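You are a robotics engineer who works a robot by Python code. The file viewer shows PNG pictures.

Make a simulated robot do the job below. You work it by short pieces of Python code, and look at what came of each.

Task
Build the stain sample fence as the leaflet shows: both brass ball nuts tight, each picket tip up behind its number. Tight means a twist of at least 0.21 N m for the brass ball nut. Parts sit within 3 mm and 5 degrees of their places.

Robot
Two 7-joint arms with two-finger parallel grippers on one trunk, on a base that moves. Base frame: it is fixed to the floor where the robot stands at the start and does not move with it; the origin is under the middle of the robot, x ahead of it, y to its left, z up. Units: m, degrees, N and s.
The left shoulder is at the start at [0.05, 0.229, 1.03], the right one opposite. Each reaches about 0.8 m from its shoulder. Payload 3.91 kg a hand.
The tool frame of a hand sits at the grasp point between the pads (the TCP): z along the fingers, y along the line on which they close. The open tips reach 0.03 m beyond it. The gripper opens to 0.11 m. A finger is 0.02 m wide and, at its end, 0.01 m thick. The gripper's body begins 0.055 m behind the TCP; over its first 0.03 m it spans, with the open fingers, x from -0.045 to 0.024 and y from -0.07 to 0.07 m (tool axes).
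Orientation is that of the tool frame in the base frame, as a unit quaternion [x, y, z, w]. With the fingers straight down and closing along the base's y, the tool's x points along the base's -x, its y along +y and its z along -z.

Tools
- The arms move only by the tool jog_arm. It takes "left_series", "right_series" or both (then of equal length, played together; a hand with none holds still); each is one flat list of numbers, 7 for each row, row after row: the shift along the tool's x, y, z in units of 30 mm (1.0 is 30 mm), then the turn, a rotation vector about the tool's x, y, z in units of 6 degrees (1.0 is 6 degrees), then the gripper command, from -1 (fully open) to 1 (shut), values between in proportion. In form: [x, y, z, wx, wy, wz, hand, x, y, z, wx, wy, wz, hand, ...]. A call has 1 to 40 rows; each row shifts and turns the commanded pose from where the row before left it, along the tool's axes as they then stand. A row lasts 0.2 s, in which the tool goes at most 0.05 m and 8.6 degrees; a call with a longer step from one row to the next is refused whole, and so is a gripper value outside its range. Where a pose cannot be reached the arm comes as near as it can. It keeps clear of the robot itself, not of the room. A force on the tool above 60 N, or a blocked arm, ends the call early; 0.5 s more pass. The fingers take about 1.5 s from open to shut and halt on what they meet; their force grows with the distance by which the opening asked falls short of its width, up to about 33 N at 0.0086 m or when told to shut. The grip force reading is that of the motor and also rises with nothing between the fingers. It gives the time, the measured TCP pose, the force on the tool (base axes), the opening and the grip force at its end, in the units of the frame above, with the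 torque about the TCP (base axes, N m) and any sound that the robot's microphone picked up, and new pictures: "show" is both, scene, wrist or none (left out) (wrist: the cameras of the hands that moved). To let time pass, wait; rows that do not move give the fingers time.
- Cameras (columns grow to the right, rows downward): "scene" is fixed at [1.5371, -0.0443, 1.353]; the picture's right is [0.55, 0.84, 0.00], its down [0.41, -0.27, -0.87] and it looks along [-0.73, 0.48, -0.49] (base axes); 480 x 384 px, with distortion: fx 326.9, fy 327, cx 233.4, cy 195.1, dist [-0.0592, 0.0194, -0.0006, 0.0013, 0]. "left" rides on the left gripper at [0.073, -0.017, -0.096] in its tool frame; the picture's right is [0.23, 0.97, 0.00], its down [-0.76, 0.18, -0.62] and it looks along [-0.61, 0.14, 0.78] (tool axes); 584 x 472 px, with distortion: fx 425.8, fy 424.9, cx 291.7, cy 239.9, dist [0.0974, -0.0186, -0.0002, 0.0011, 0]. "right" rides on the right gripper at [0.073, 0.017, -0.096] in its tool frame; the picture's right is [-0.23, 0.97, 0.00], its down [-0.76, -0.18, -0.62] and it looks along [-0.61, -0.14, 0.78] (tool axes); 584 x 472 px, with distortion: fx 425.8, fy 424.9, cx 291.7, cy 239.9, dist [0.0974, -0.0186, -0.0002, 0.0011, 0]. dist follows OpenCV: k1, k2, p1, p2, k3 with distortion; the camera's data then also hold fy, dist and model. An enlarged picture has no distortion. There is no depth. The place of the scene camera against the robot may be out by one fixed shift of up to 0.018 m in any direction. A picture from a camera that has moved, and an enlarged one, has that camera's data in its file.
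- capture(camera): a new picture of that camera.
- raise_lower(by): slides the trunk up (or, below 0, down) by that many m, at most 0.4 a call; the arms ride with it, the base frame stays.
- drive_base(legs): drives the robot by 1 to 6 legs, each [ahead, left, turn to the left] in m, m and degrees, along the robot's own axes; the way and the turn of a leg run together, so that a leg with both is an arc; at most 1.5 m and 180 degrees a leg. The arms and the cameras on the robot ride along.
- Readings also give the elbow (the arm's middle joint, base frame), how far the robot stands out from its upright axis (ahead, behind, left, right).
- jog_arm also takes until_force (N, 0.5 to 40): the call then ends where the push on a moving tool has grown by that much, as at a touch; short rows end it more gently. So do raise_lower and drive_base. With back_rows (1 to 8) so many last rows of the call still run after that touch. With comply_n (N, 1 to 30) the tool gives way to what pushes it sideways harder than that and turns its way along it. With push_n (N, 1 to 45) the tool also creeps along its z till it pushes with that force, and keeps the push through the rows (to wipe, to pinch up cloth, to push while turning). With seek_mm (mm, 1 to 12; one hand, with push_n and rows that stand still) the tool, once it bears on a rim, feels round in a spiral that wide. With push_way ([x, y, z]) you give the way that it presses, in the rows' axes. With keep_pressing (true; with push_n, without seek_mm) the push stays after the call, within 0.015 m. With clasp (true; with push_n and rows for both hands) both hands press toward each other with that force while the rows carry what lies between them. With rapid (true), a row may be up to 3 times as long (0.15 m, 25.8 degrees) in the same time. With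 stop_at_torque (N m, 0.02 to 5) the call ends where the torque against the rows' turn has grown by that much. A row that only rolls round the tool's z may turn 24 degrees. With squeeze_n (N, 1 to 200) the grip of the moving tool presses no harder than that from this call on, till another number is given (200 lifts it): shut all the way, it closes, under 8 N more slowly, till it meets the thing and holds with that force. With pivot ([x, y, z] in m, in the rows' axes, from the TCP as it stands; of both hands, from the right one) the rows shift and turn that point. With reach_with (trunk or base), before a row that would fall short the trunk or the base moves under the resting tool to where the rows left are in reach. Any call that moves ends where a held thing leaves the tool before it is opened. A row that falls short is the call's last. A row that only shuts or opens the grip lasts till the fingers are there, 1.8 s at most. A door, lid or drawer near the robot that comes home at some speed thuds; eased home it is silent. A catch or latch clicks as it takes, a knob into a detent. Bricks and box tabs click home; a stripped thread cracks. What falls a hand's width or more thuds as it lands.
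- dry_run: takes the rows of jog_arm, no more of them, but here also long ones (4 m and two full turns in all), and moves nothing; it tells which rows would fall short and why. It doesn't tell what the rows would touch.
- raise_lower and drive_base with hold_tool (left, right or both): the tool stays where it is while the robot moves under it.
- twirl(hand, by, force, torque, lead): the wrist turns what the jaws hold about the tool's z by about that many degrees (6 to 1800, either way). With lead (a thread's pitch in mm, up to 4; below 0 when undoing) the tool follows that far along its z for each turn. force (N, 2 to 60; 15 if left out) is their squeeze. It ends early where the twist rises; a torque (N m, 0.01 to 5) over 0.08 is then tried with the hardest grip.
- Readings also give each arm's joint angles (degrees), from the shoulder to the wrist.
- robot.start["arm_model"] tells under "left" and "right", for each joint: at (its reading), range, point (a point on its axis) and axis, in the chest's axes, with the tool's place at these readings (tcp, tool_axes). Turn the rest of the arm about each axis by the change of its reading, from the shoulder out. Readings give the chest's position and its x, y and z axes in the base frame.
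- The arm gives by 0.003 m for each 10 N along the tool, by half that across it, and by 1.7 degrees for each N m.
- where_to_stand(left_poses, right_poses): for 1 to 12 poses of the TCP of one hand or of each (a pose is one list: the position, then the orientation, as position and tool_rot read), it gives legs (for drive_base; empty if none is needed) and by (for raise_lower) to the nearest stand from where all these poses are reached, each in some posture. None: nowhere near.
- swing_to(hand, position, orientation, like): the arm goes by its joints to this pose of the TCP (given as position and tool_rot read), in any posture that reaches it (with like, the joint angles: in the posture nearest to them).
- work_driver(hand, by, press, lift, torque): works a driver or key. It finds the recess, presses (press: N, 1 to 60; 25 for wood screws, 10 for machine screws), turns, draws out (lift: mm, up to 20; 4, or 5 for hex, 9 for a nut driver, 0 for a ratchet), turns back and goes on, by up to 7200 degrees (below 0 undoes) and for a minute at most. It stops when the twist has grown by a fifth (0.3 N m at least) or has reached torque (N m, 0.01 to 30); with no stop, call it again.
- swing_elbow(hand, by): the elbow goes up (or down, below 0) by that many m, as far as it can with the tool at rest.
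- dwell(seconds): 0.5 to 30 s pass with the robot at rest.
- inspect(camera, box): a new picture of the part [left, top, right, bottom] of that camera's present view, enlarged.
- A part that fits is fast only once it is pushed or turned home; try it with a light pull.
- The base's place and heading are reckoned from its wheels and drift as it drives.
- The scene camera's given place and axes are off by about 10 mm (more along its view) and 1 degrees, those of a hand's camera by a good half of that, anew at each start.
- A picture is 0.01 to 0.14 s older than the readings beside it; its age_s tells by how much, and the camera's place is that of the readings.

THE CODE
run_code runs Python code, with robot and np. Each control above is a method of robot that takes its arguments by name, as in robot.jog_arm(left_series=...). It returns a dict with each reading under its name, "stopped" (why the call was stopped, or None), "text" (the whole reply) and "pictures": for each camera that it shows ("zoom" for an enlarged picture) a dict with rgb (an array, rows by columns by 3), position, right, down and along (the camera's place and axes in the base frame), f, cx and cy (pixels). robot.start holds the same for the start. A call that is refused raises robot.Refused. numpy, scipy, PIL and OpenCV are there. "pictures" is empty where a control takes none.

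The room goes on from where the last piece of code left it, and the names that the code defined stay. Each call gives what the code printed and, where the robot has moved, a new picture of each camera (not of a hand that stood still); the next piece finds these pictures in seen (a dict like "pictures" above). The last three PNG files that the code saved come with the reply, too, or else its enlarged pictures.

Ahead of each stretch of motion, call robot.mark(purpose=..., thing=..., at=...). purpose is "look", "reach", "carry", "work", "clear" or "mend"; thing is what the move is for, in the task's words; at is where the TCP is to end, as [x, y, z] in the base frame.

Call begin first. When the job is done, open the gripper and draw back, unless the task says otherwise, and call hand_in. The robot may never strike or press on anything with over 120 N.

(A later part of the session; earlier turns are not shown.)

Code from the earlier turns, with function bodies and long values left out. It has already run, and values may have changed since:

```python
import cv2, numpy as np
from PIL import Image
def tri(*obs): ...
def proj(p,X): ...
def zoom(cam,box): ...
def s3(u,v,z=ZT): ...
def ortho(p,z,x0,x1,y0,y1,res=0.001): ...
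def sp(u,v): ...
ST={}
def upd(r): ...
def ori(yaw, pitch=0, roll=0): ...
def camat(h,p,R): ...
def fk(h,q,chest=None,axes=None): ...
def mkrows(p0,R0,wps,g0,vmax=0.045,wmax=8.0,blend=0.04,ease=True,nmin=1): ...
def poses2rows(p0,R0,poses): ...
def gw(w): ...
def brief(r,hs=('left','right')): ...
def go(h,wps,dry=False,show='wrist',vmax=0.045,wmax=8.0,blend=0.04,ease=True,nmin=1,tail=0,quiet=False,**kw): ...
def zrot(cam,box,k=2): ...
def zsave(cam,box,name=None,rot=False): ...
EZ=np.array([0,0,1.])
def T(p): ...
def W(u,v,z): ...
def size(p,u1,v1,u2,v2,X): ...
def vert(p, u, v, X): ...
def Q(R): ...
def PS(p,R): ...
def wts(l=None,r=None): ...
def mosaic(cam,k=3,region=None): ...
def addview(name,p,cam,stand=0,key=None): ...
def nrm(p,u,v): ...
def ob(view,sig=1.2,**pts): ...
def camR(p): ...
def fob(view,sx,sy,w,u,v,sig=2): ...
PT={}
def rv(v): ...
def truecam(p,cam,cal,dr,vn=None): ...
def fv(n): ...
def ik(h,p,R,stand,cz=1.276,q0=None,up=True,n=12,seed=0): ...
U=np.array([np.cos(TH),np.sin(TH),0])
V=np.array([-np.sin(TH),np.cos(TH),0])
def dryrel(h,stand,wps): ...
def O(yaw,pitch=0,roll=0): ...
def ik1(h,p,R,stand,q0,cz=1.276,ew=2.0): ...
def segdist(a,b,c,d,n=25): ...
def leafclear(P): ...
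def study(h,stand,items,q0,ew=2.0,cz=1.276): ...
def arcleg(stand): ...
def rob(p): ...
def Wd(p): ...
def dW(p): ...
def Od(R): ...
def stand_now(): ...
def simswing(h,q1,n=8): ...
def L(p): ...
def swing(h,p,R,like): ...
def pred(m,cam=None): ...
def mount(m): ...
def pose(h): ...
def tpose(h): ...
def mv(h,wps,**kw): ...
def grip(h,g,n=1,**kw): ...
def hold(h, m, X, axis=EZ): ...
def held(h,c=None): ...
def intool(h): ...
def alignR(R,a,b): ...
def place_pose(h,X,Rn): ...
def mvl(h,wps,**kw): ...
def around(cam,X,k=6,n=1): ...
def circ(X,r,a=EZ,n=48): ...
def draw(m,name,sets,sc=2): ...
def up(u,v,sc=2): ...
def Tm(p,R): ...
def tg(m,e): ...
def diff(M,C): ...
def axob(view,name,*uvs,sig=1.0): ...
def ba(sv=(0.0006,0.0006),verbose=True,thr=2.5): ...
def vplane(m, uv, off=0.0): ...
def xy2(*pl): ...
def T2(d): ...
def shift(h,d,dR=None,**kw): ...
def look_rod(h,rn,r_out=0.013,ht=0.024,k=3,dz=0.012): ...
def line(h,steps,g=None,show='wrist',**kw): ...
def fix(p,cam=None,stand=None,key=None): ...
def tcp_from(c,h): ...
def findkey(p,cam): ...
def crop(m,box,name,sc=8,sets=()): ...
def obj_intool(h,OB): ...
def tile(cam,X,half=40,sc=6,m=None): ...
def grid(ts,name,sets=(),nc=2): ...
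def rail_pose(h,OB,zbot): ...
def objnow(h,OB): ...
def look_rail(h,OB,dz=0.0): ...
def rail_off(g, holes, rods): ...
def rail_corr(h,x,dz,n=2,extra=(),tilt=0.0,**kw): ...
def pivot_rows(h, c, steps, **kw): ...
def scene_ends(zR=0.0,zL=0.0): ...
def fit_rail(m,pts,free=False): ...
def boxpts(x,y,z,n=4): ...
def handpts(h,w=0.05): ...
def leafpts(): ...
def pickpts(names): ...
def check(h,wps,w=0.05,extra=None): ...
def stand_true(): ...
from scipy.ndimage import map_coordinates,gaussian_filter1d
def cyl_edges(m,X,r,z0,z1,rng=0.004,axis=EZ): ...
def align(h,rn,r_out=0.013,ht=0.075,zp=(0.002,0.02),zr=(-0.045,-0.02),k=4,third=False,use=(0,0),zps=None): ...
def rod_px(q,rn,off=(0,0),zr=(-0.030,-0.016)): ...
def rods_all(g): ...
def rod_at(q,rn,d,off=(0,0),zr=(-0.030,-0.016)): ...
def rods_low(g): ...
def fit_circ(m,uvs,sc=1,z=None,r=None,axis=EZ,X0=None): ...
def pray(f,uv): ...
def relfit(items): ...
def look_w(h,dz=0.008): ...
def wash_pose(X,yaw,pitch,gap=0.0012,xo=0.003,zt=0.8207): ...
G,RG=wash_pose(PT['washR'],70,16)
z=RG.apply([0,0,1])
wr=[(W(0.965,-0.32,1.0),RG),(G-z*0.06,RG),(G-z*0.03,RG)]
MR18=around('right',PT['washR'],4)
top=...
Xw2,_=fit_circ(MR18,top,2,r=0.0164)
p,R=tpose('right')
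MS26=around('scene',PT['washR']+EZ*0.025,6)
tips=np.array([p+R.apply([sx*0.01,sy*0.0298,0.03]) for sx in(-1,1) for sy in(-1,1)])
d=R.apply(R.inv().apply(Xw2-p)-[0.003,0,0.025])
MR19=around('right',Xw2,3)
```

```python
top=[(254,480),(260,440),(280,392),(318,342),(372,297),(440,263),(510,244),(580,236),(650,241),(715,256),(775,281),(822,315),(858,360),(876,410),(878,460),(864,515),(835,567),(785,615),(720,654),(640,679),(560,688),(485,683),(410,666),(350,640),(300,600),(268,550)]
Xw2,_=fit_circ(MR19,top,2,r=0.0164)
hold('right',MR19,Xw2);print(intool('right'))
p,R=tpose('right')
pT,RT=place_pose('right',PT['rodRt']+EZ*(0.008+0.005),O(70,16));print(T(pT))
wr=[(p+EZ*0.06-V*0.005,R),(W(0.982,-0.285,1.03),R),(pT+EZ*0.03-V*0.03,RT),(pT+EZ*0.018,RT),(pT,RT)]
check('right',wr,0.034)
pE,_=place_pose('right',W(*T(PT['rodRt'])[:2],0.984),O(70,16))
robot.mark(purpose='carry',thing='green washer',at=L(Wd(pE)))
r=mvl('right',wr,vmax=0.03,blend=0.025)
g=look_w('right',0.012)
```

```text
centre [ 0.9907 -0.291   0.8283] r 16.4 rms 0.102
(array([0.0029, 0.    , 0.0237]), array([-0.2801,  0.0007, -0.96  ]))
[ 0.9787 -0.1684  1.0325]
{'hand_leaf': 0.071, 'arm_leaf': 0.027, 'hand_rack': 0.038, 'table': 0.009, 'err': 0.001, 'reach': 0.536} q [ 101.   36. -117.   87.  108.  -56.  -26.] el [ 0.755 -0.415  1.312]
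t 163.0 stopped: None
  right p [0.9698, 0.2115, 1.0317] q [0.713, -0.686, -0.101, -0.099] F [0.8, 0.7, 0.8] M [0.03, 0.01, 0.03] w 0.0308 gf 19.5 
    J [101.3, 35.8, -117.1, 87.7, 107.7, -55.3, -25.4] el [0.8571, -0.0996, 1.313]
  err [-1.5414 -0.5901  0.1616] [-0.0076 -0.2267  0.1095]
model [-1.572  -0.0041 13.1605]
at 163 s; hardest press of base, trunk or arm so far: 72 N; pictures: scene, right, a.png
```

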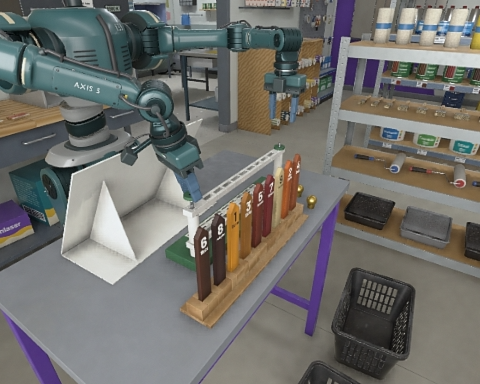

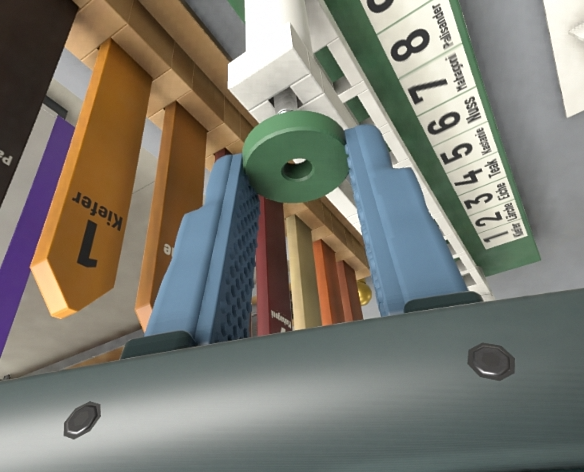

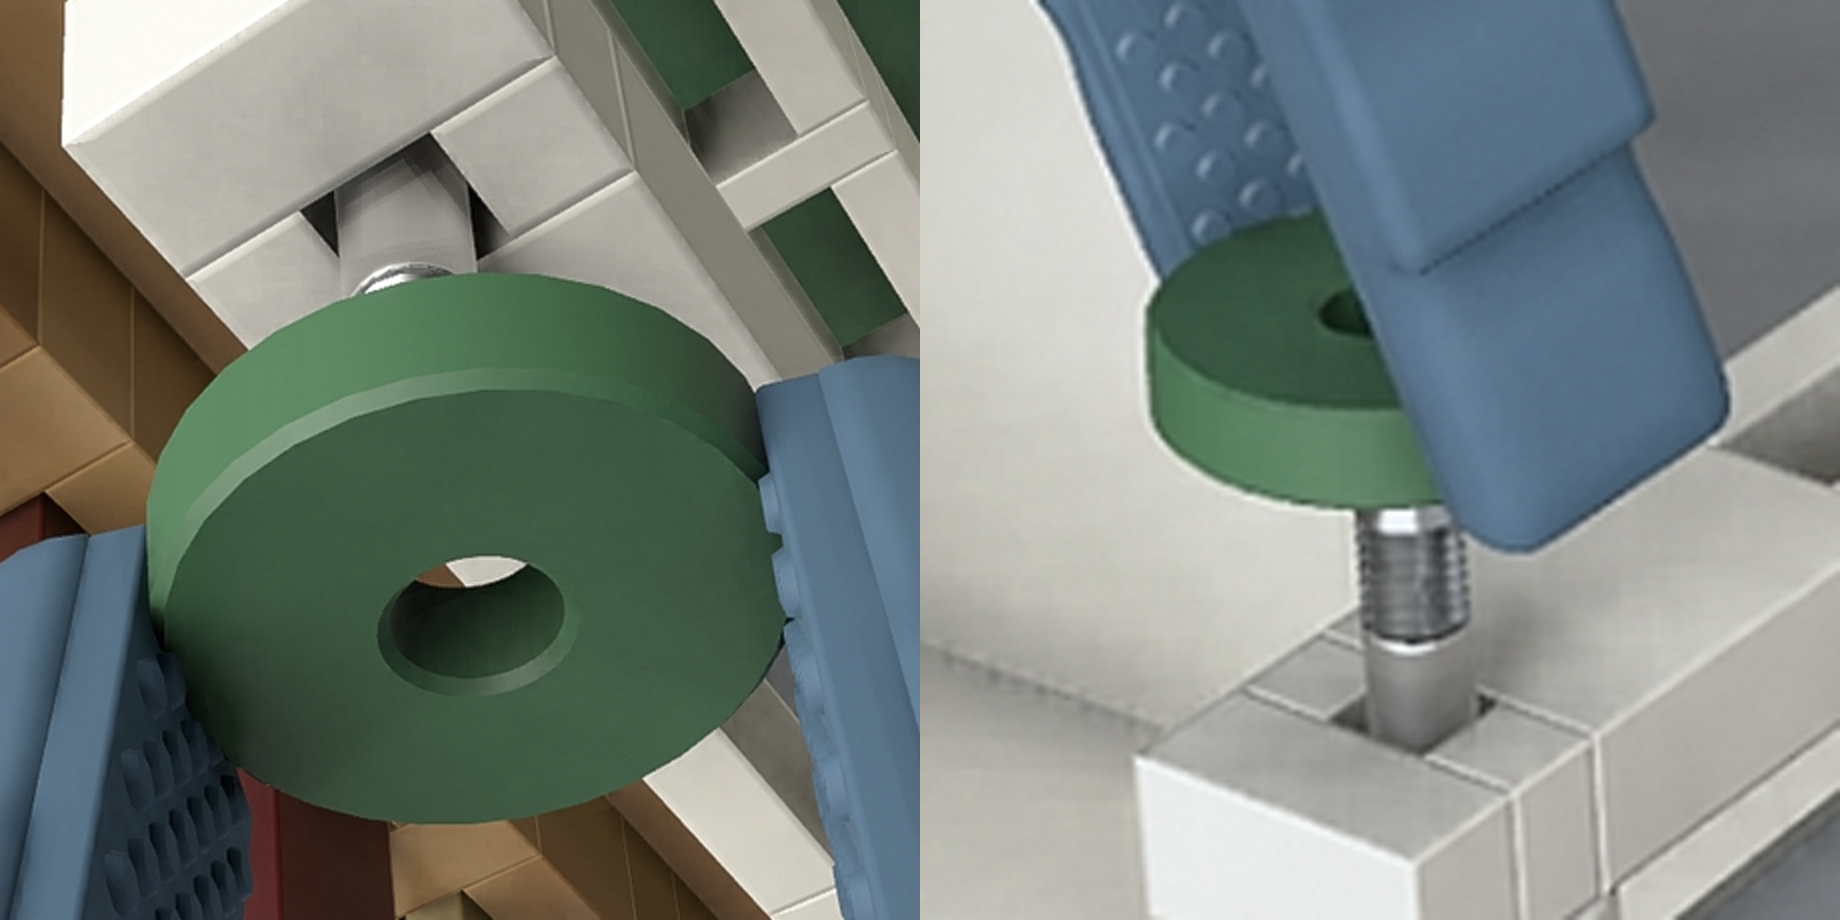

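```python
RR=PT['rodRt'].copy();RR[2]=0.9762
top=[(166,635),(170,590),(190,545),(228,495),(283,451),(350,416),(422,396),(490,389),(560,395),(627,410),(685,435),(735,468),(784,600),(745,695),(690,755),(630,790),(550,816),(470,824),(395,820),(320,802),(255,775),(205,730)]
Xh,_=fit_circ(g[0],top,1,r=0.0164);uvh=proj(fix(g[0]),Xh)[0];print(uvh,proj(fix(g[0]),held('right')[0]))
Xs,_=fit_circ(g[1],[(1155,315),(1167,283),(1202,252),(1250,229),(1310,215),(1166,350),(1211,380),(1270,398),(1340,406),(1400,405)],1,z=1.0085);uvs=proj(fix(g[1]),Xs)[0];print(uvs)
Xp=relfit([(g[0],RR-0.00045*U-0.00045*V,(405.5,222),uvh,2),(g[1],RR-0.00045*U-0.00045*V,(1413,711),(1391,310),1)]);print((T(Xp)-T(PT['rodRt']))*1000)
Xp=relfit([(g[0],RR-0.00045*U-0.00045*V,(405.5,222),uvh,2),(g[1],RR-0.00045*U-0.00045*V,(1413,711),uvs,1)]);print((T(Xp)-T(PT['rodRt']))*1000)
n,e=cyl_edges(dict(g[1],cx=g[1]['cx']-920),Xp,0.017,-0.007,-0.002);print(e)
n,e=cyl_edges(dict(g[1],cx=g[1]['cx']-920),PT['rodRt'],0.004,-0.018,-0.012);print(e)
```

```text
centre [ 0.9797 -0.1625  1.0073] r 16.4 rms 0.15
[477.3456 628.9305] [[478.3435 619.9546]]
centre [ 0.9754 -0.1625  1.0085] r 14.65 rms 0.225
[1362.2527  304.6191]
  res mm [0.03, 0.07]
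[-1.3535  1.5053 12.7139]
  res mm [0.28, 0.56]
[-2.178  -0.1408 14.1591]
[(np.float64(0.001249999999999962), np.float64(36.922796306557316)), (np.float64(0.0012999999999999618), np.float64(0.25002914489610806))]
[(np.float64(0.00029999999999996783), np.float64(10.418271583285458)), (np.float64(-5.0000000000030055e-05), np.float64(1.7888654672624815))]
at 163 s; hardest press of base, trunk or arm so far: 72 N; pictures: none, as the robot has not moved
```

```python
r=line('right',[0.00165*U-0.001*V-0.002*EZ,-0.005*EZ,-0.0045*EZ],until_force=3,show='none')
g=look_w('right',0.006)
```

```text
t 164.0 stopped: None
  right p [0.9713, 0.2124, 1.0208] q [0.713, -0.686, -0.101, -0.098] F [-0.2, -0.6, 0.0] M [-0.03, 0.02, -0.02] w 0.0308 gf 19.3 
    J [99.7, 35.3, -117.1, 86.4, 107.2, -54.6, -26.0] el [0.86, -0.098, 1.3043]
  moved [  2.7   1.1 -11.9] asked [  1.6  -1.  -11.5] at [ 0.9797 -0.1673  1.0208]
model [1.0643 1.0647 1.2394]
at 164 s; hardest press of base, trunk or arm so far: 72 N; pictures: scene, right, a.png
```

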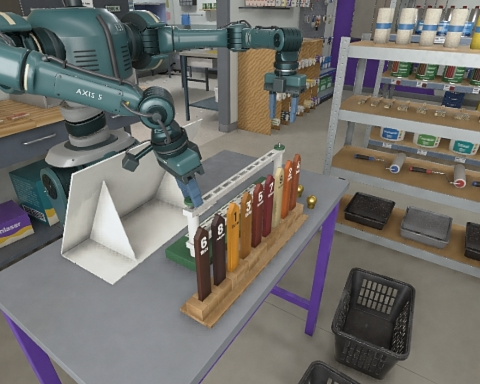

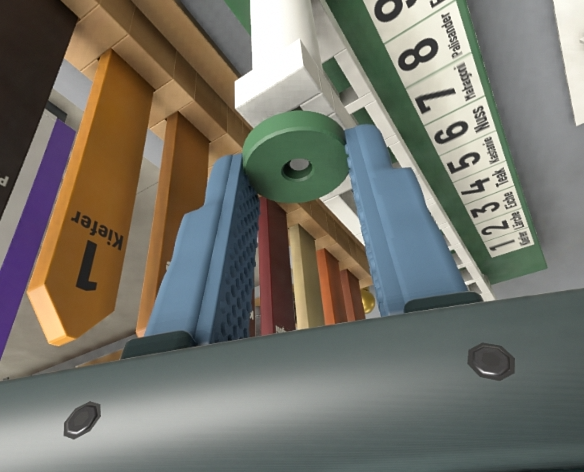

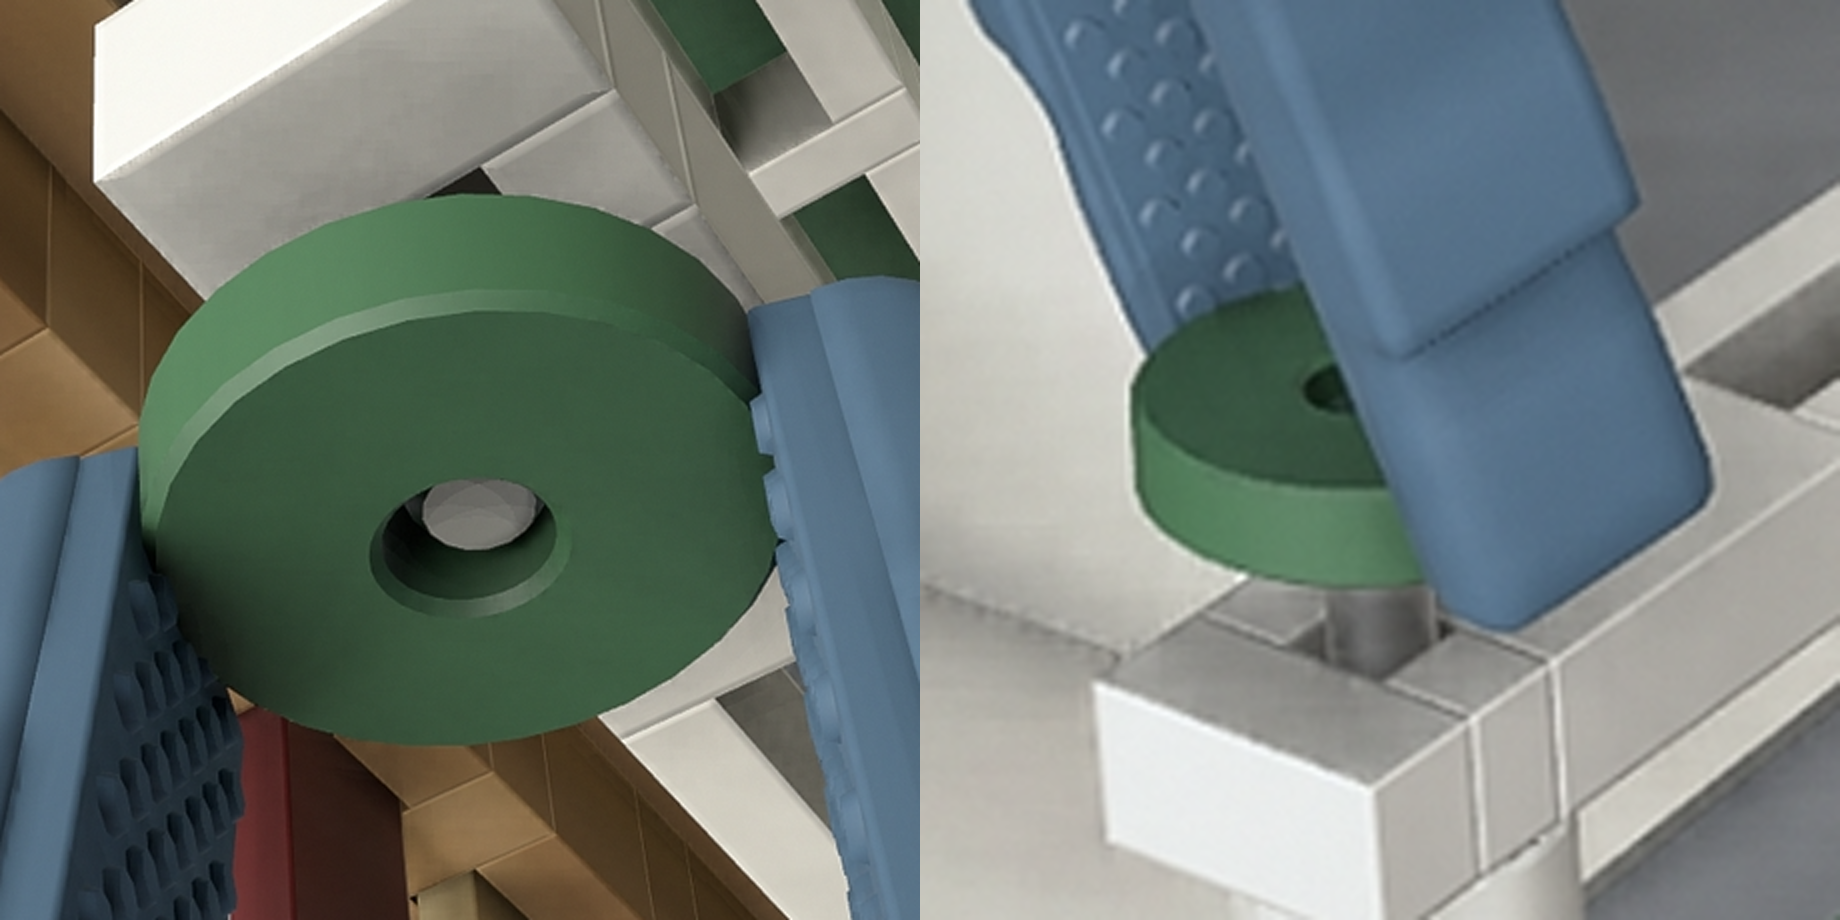

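```python
Xp=relfit([(g[0],PT['rodRt'],(479,512),(469.3,550),2),(g[1],RR-0.00045*U-0.00045*V,(1372,638),(1369.5,388),1)]);print((T(Xp)-T(PT['rodRt']))*1000)
```

```text
res mm [0.18, 0.36]
[0.9027 0.1108 1.8815]
at 164 s; hardest press of base, trunk or arm so far: 72 N; pictures: none, as the robot has not moved
```

```python
r=line('right',[-0.0007*U-0.0015*EZ,-0.003*EZ,-0.004*EZ,-0.004*EZ,-0.0025*EZ],until_force=3,show='none')
g=look_w('right',0.0)
```

```text
t 165.3 stopped: stopped in row 4 (right hand): the force on the tool changed by as much as was asked; the commanded pose now lies on the row's line, as far along as the tool got
  right p [0.9707, 0.2117, 1.0151] q [0.713, -0.686, -0.101, -0.099] F [-0.2, 0.9, 0.7] M [-0.02, -0.01, -0.02] w 0.0308 gf 19.4 
    J [99.0, 35.4, -117.1, 86.5, 106.6, -54.1, -25.9] el [0.8578, -0.0992, 1.3004]
  moved [-1.2 -1.  -4.6] asked [ -0.7  -0.  -15. ] at [ 0.9785 -0.1682  1.0161]
model [-0.1555  0.1375 -3.3986]
at 165 s; hardest press of base, trunk or arm so far: 72 N; pictures: scene, right, a.png
```

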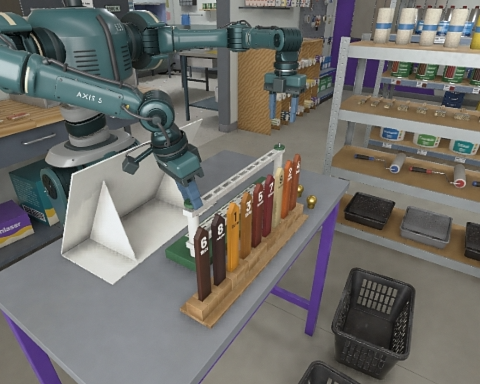

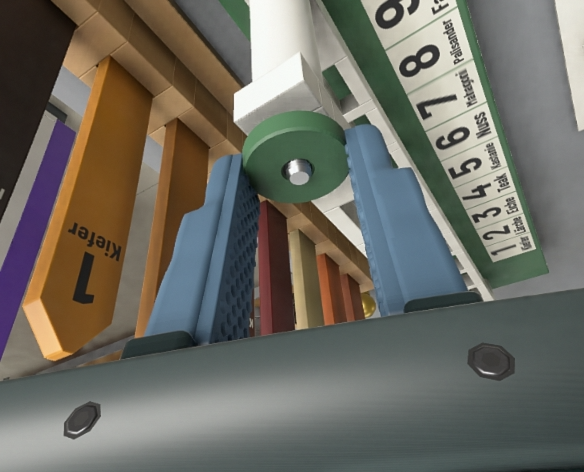

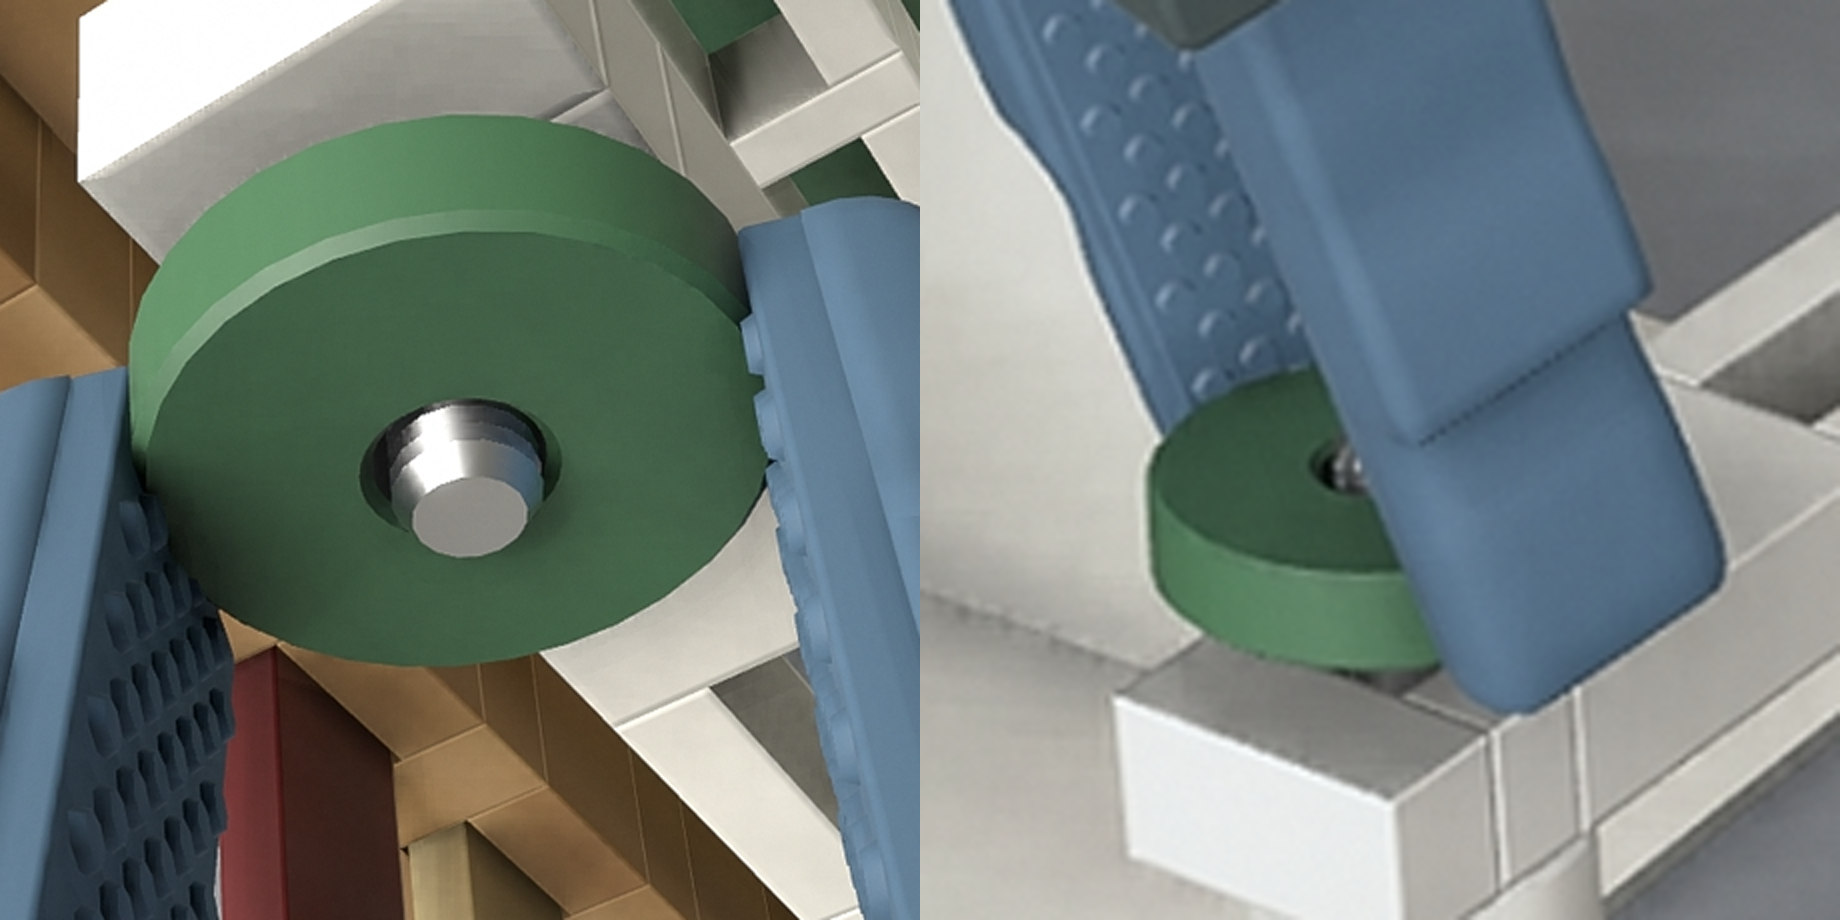

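```python
Xp=relfit([(g[0],PT['rodRt'],(469.5,517),(460.3,470),2),(g[1],RR-0.00045*U-0.00045*V,(1393,653),(1386.5,472),1)]);print((T(Xp)-T(PT['rodRt']))*1000)
X,a=held('right');m=around('right',PT['rodRt']-EZ*0.003,6);q=tile('right',PT['rodRt']-EZ*0.003,120,5,m);Image.fromarray(q['rgb']).save('a.png')
print(robot.dwell(seconds=0.5)['text']) if False else None
```

```text
res mm [0.27, 0.53]
[ 0.2789 -0.0269 -3.8512]
at 165 s; hardest press of base, trunk or arm so far: 72 N; pictures: a.png
```

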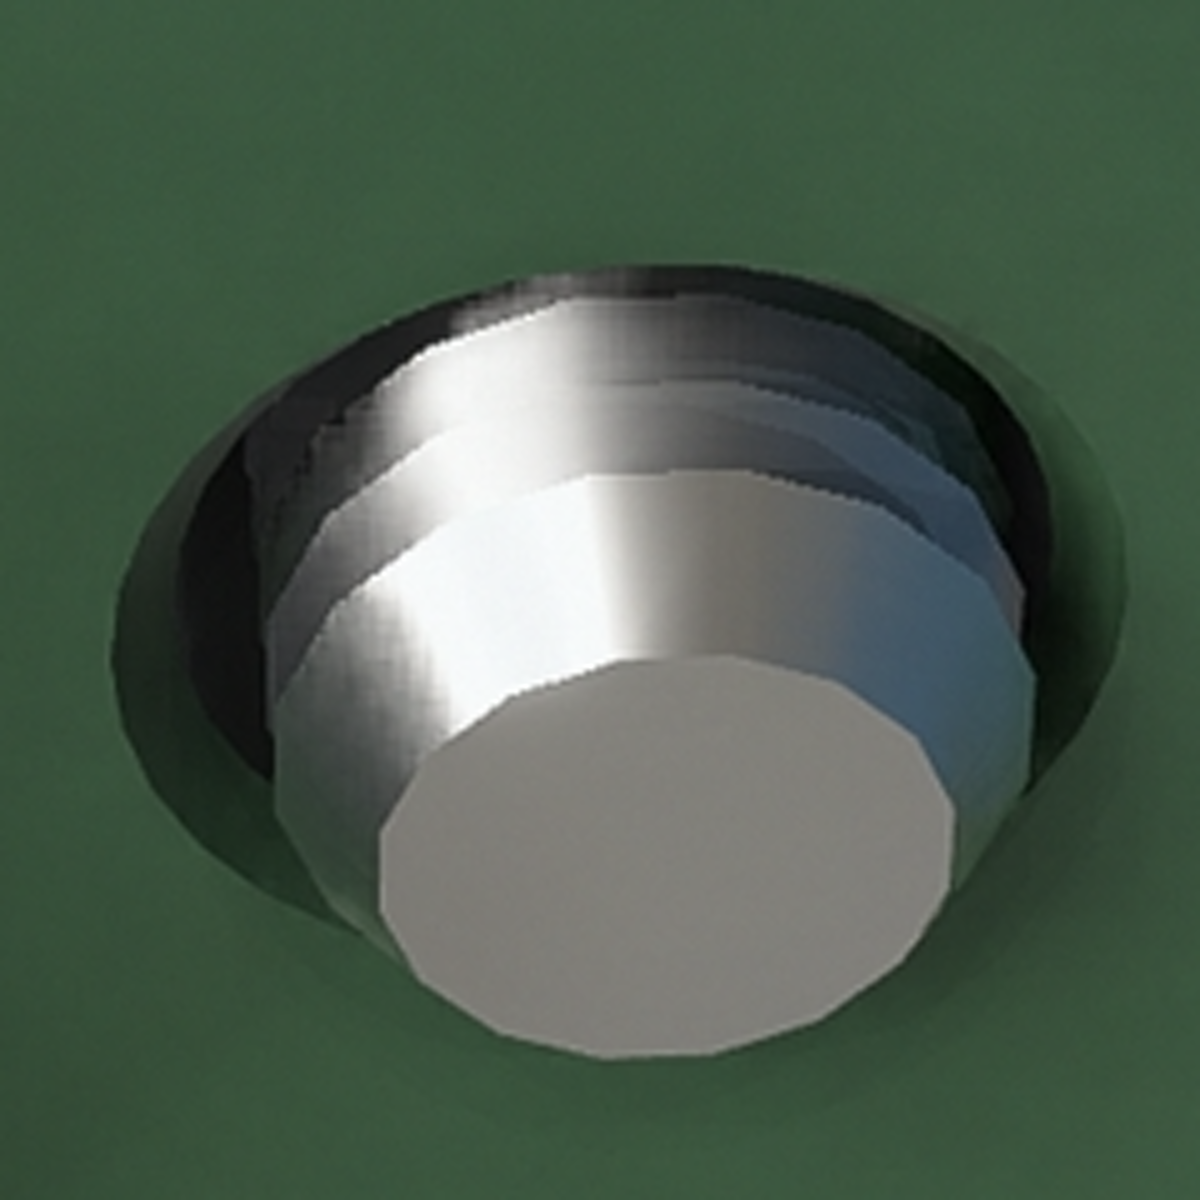

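```python
r=line('right',[-0.0001*U+0.0005*V-0.0003*EZ,-0.0015*EZ,-0.003*EZ,-0.003*EZ,-0.002*EZ],until_force=4,show='none')
g=look_w('right',0.0)
```

```text
t 166.6 stopped: stopped in row 4 (right hand): the force on the tool changed by as much as was asked; the commanded pose now lies on the row's line, as far along as the tool got
  right p [0.9706, 0.2117, 1.0151] q [0.713, -0.686, -0.101, -0.099] F [0.5, 0.1, 0.2] M [0.01, -0.02, 0.0] w 0.0308 gf 19.4 
    J [98.9, 35.5, -116.9, 86.5, 106.4, -54.2, -25.8] el [0.8587, -0.0959, 1.3027]
  moved [-0. -0. -0.] asked [-0.1  0.5 -9.8] at [ 0.9785 -0.1683  1.0161]
model [-0.1577  0.1343 -3.4027]
at 167 s; hardest press of base, trunk or arm so far: 72 N; pictures: scene, a.png
```

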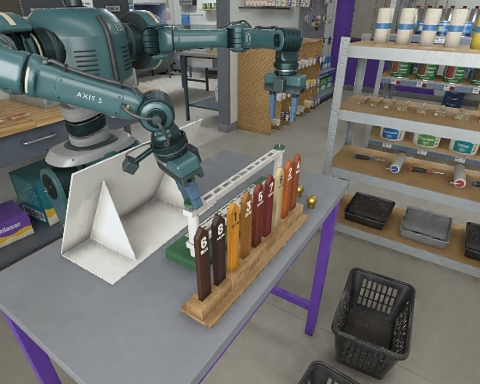

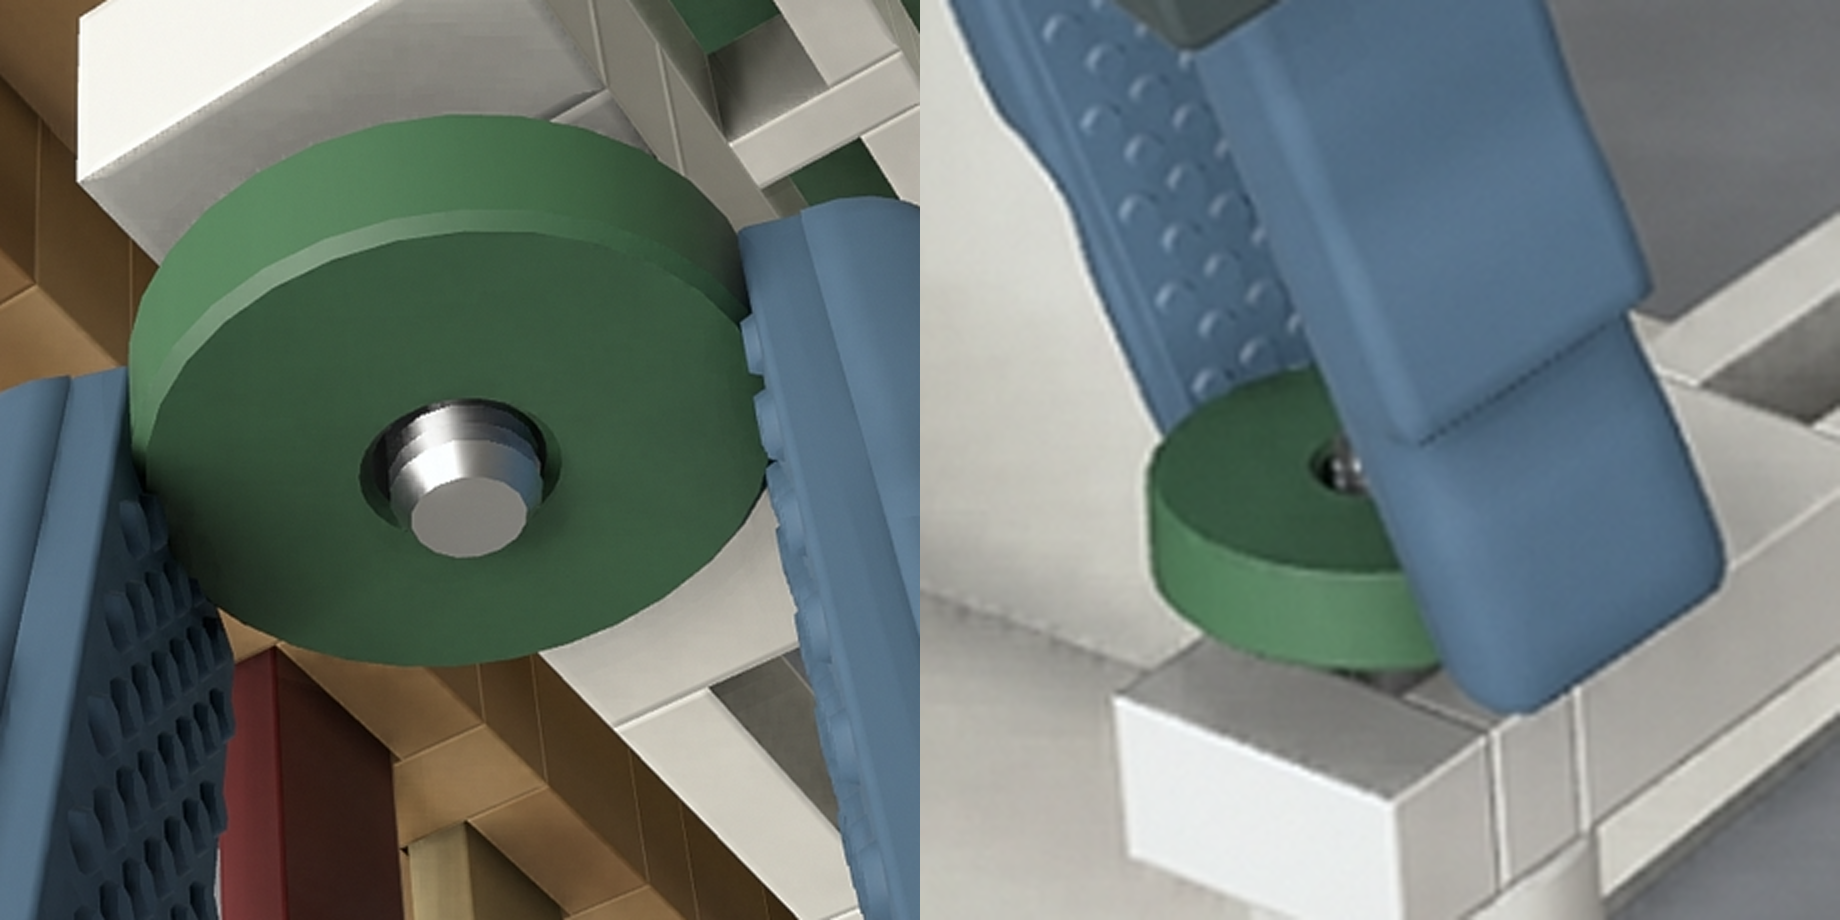

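```python
def edge_find(m,P,Tn,rng=6,pol=0,sig=1.0):
    """P: 3D points, Tn: 3D tangents. returns image points on the strongest edge along the normal, normals, strength"""
    f=fix(m);uv=proj(f,P);t=proj(f,P+Tn*1e-4)-uv;t/=np.linalg.norm(t,axis=1)[:,None];n=np.c_[-t[:,1],t[:,0]]
    ds=np.arange(-rng-3,rng+3.01,0.25);im=m['rgb'].astype(np.float32);val=0
    for k in(-2,-1,0,1,2):
        Q_=uv[:,None]+ds[None,:,None]*n[:,None]+k*t[:,None]
        val=val+np.stack([map_coordinates(im[...,c],[Q_[...,1].ravel(),Q_[...,0].ravel()],order=1,mode='nearest').reshape(len(P),-1) for c in range(3)],-1)/5
    gr=gaussian_filter1d(val,4*sig,axis=1,order=1)*4;s=np.linalg.norm(gr,axis=2) if pol==0 else np.maximum(0,pol*gr.sum(2)/1.73)
    s[:,:12]=0;s[:,-12:]=0;j=s.argmax(1);return uv+ds[j][:,None]*n,n,s.max(1)
mh=around('right',PT['rodRt']-EZ*0.005,3);ms=around('scene',PT['rodRt']-EZ*0.005,6)
qh=tile('right',PT['rodRt']-EZ*0.005,190,3,mh);qs=tile('scene',PT['rodRt']-EZ*0.005,60,9,ms)
Image.fromarray(qh['rgb']).save('a.png');draw(qs,'b.png',[(circ(Xp,0.0164),(255,0,0)),(circ(Xp-EZ*0.0074,0.017),(255,255,0)),(circ(Xp,0.0052,n=16),(255,0,0))],1)
```

```text
at 167 s; hardest press of base, trunk or arm so far: 72 N; pictures: a.png, b.png
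```

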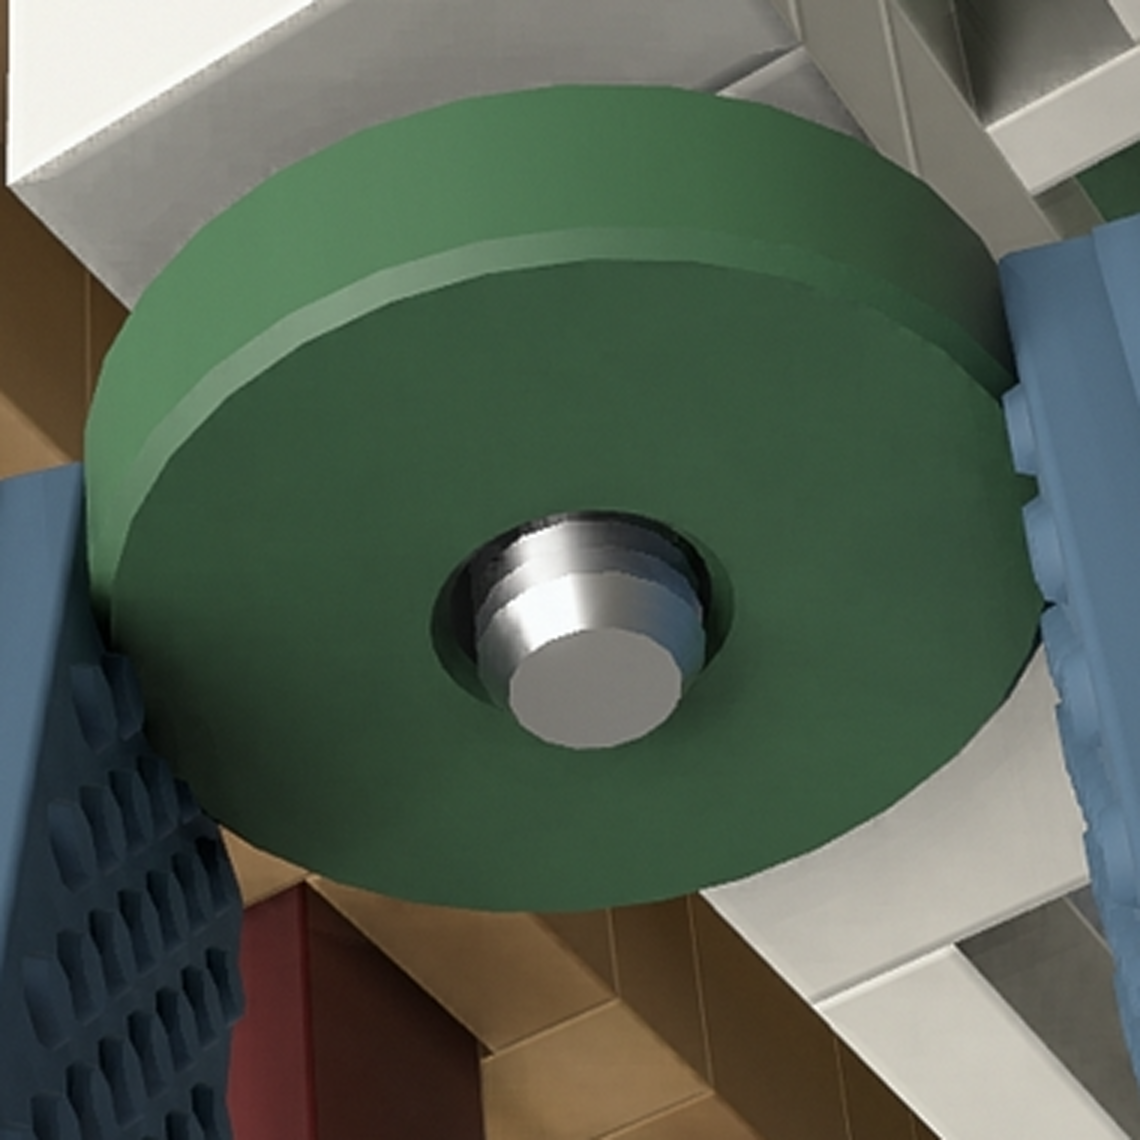

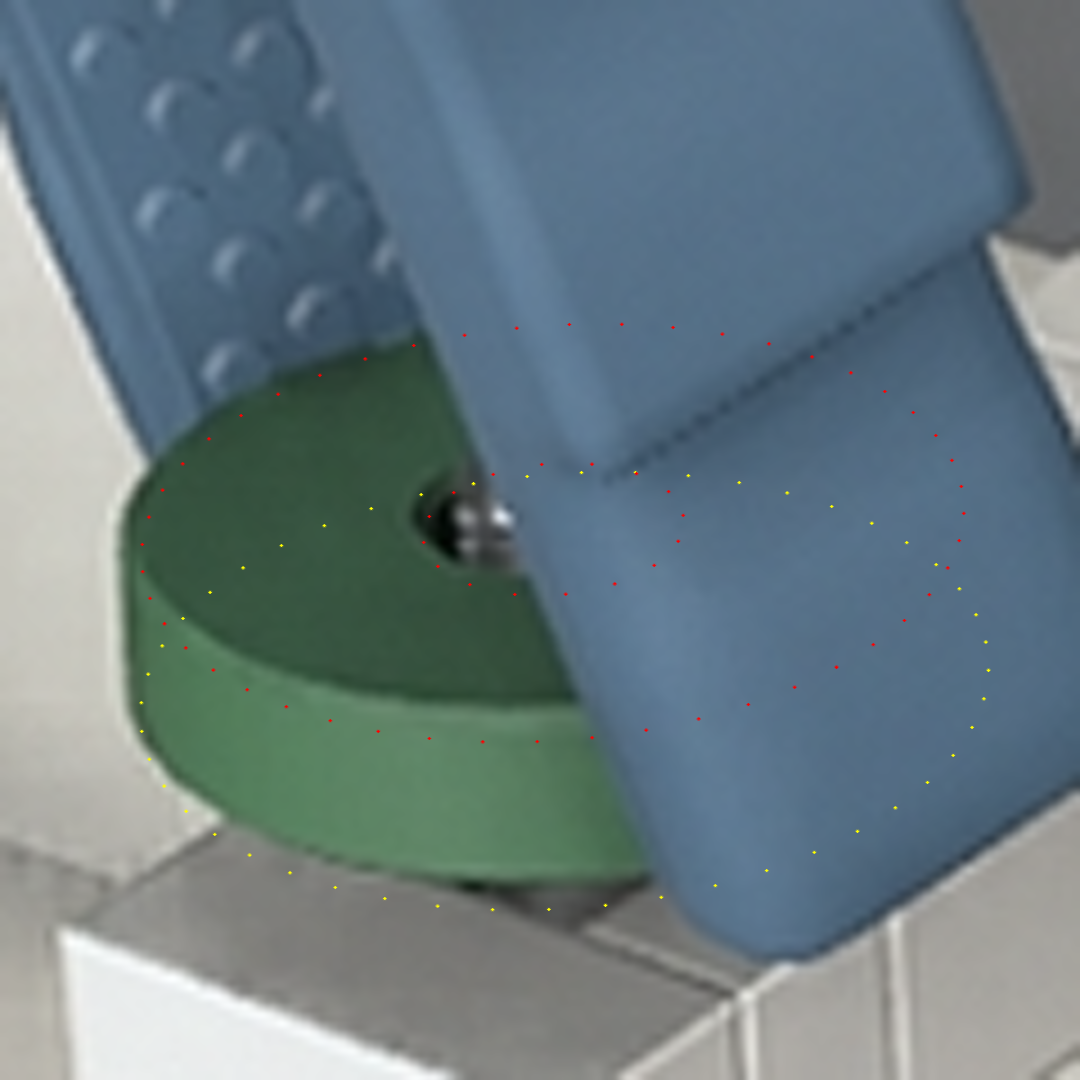

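```python
r=line('right',[-0.0001*U+0.0006*V+0.0006*EZ],show='none')
def wash_tiles():
    mh=around('right',PT['rodRt']-EZ*0.005,6);ms=around('scene',PT['rodRt']-EZ*0.005,6)
    return grid([tile('right',PT['rodRt']-EZ*0.003,120,4,mh),tile('scene',PT['rodRt']-EZ*0.005,60,8,ms)],'a.png')
g=wash_tiles()
```

```text
t 166.9 stopped: None
  right p [0.9694, 0.2115, 1.0152] q [0.713, -0.687, -0.1, -0.099] F [0.8, 0.0, 1.0] M [-0.01, -0.04, -0.01] w 0.0308 gf 19.3 
    J [98.9, 35.4, -116.9, 86.7, 106.3, -54.1, -25.6] el [0.8587, -0.0959, 1.3027]
  moved [0.  0.4 0.7] asked [-0.1  0.6  0.6] at [ 0.9786 -0.1679  1.0168]
at 167 s; hardest press of base, trunk or arm so far: 72 N; pictures: scene, a.png
```

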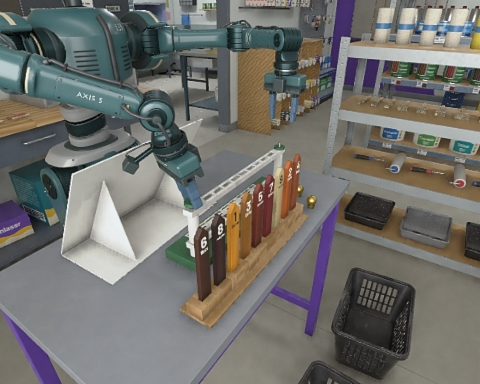

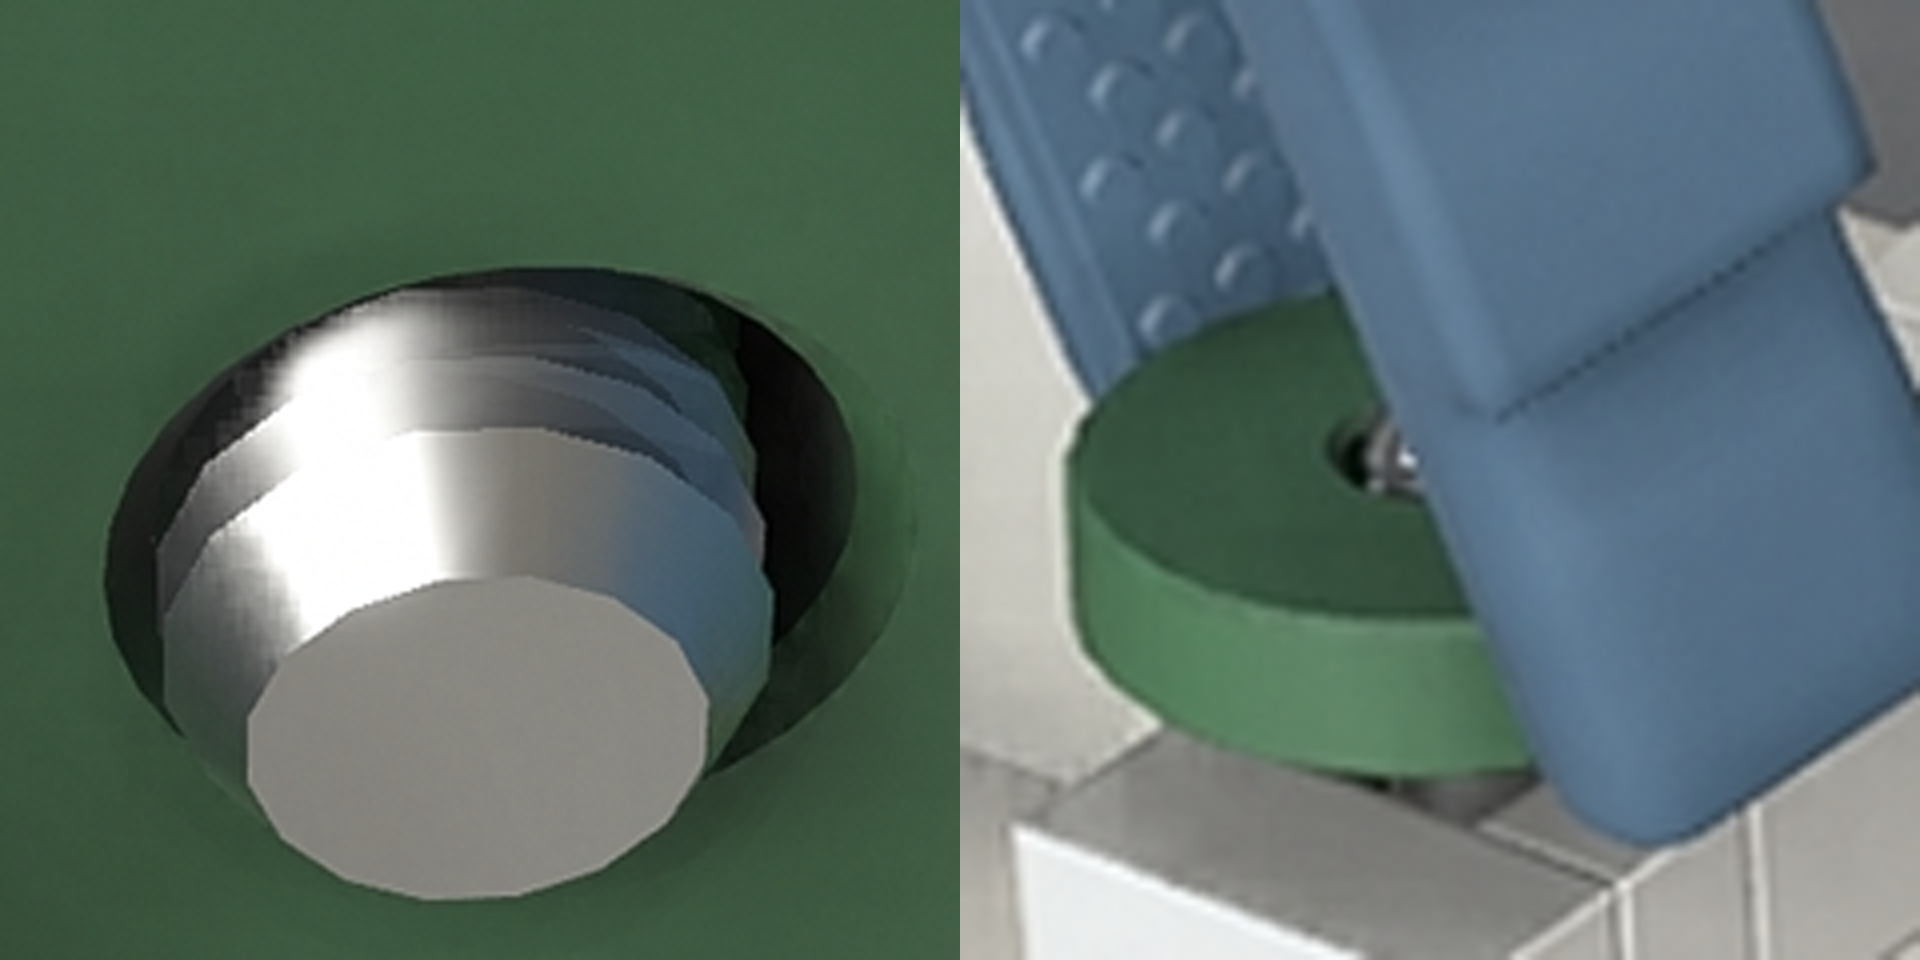

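```python
r=line('right',[0.0003*U+0.0001*V-0.0007*EZ,-0.0015*EZ,-0.003*EZ,-0.003*EZ,-0.0025*EZ],until_force=4,show='none')
g=look_w('right',0.0)
```

```text
t 168.7 stopped: stopped in row 5 (right hand): the force on the tool changed by as much as was asked; the commanded pose now lies on the row's line, as far along as the tool got
  right p [0.9698, 0.213, 1.0076] q [0.713, -0.687, -0.1, -0.099] F [0.2, -0.1, 0.0] M [-0.01, 0.02, 0.03] w 0.0308 gf 19.4 
    J [97.9, 35.1, -116.8, 86.1, 105.8, -53.6, -25.7] el [0.8559, -0.097, 1.2951]
  moved [-1.   1.  -9.6] asked [  0.3   0.1 -10.7] at [ 0.9776 -0.1669  1.0072]
model [ -1.0755   1.4407 -12.3296]
at 169 s; hardest press of base, trunk or arm so far: 72 N; pictures: scene, right, a.png
```

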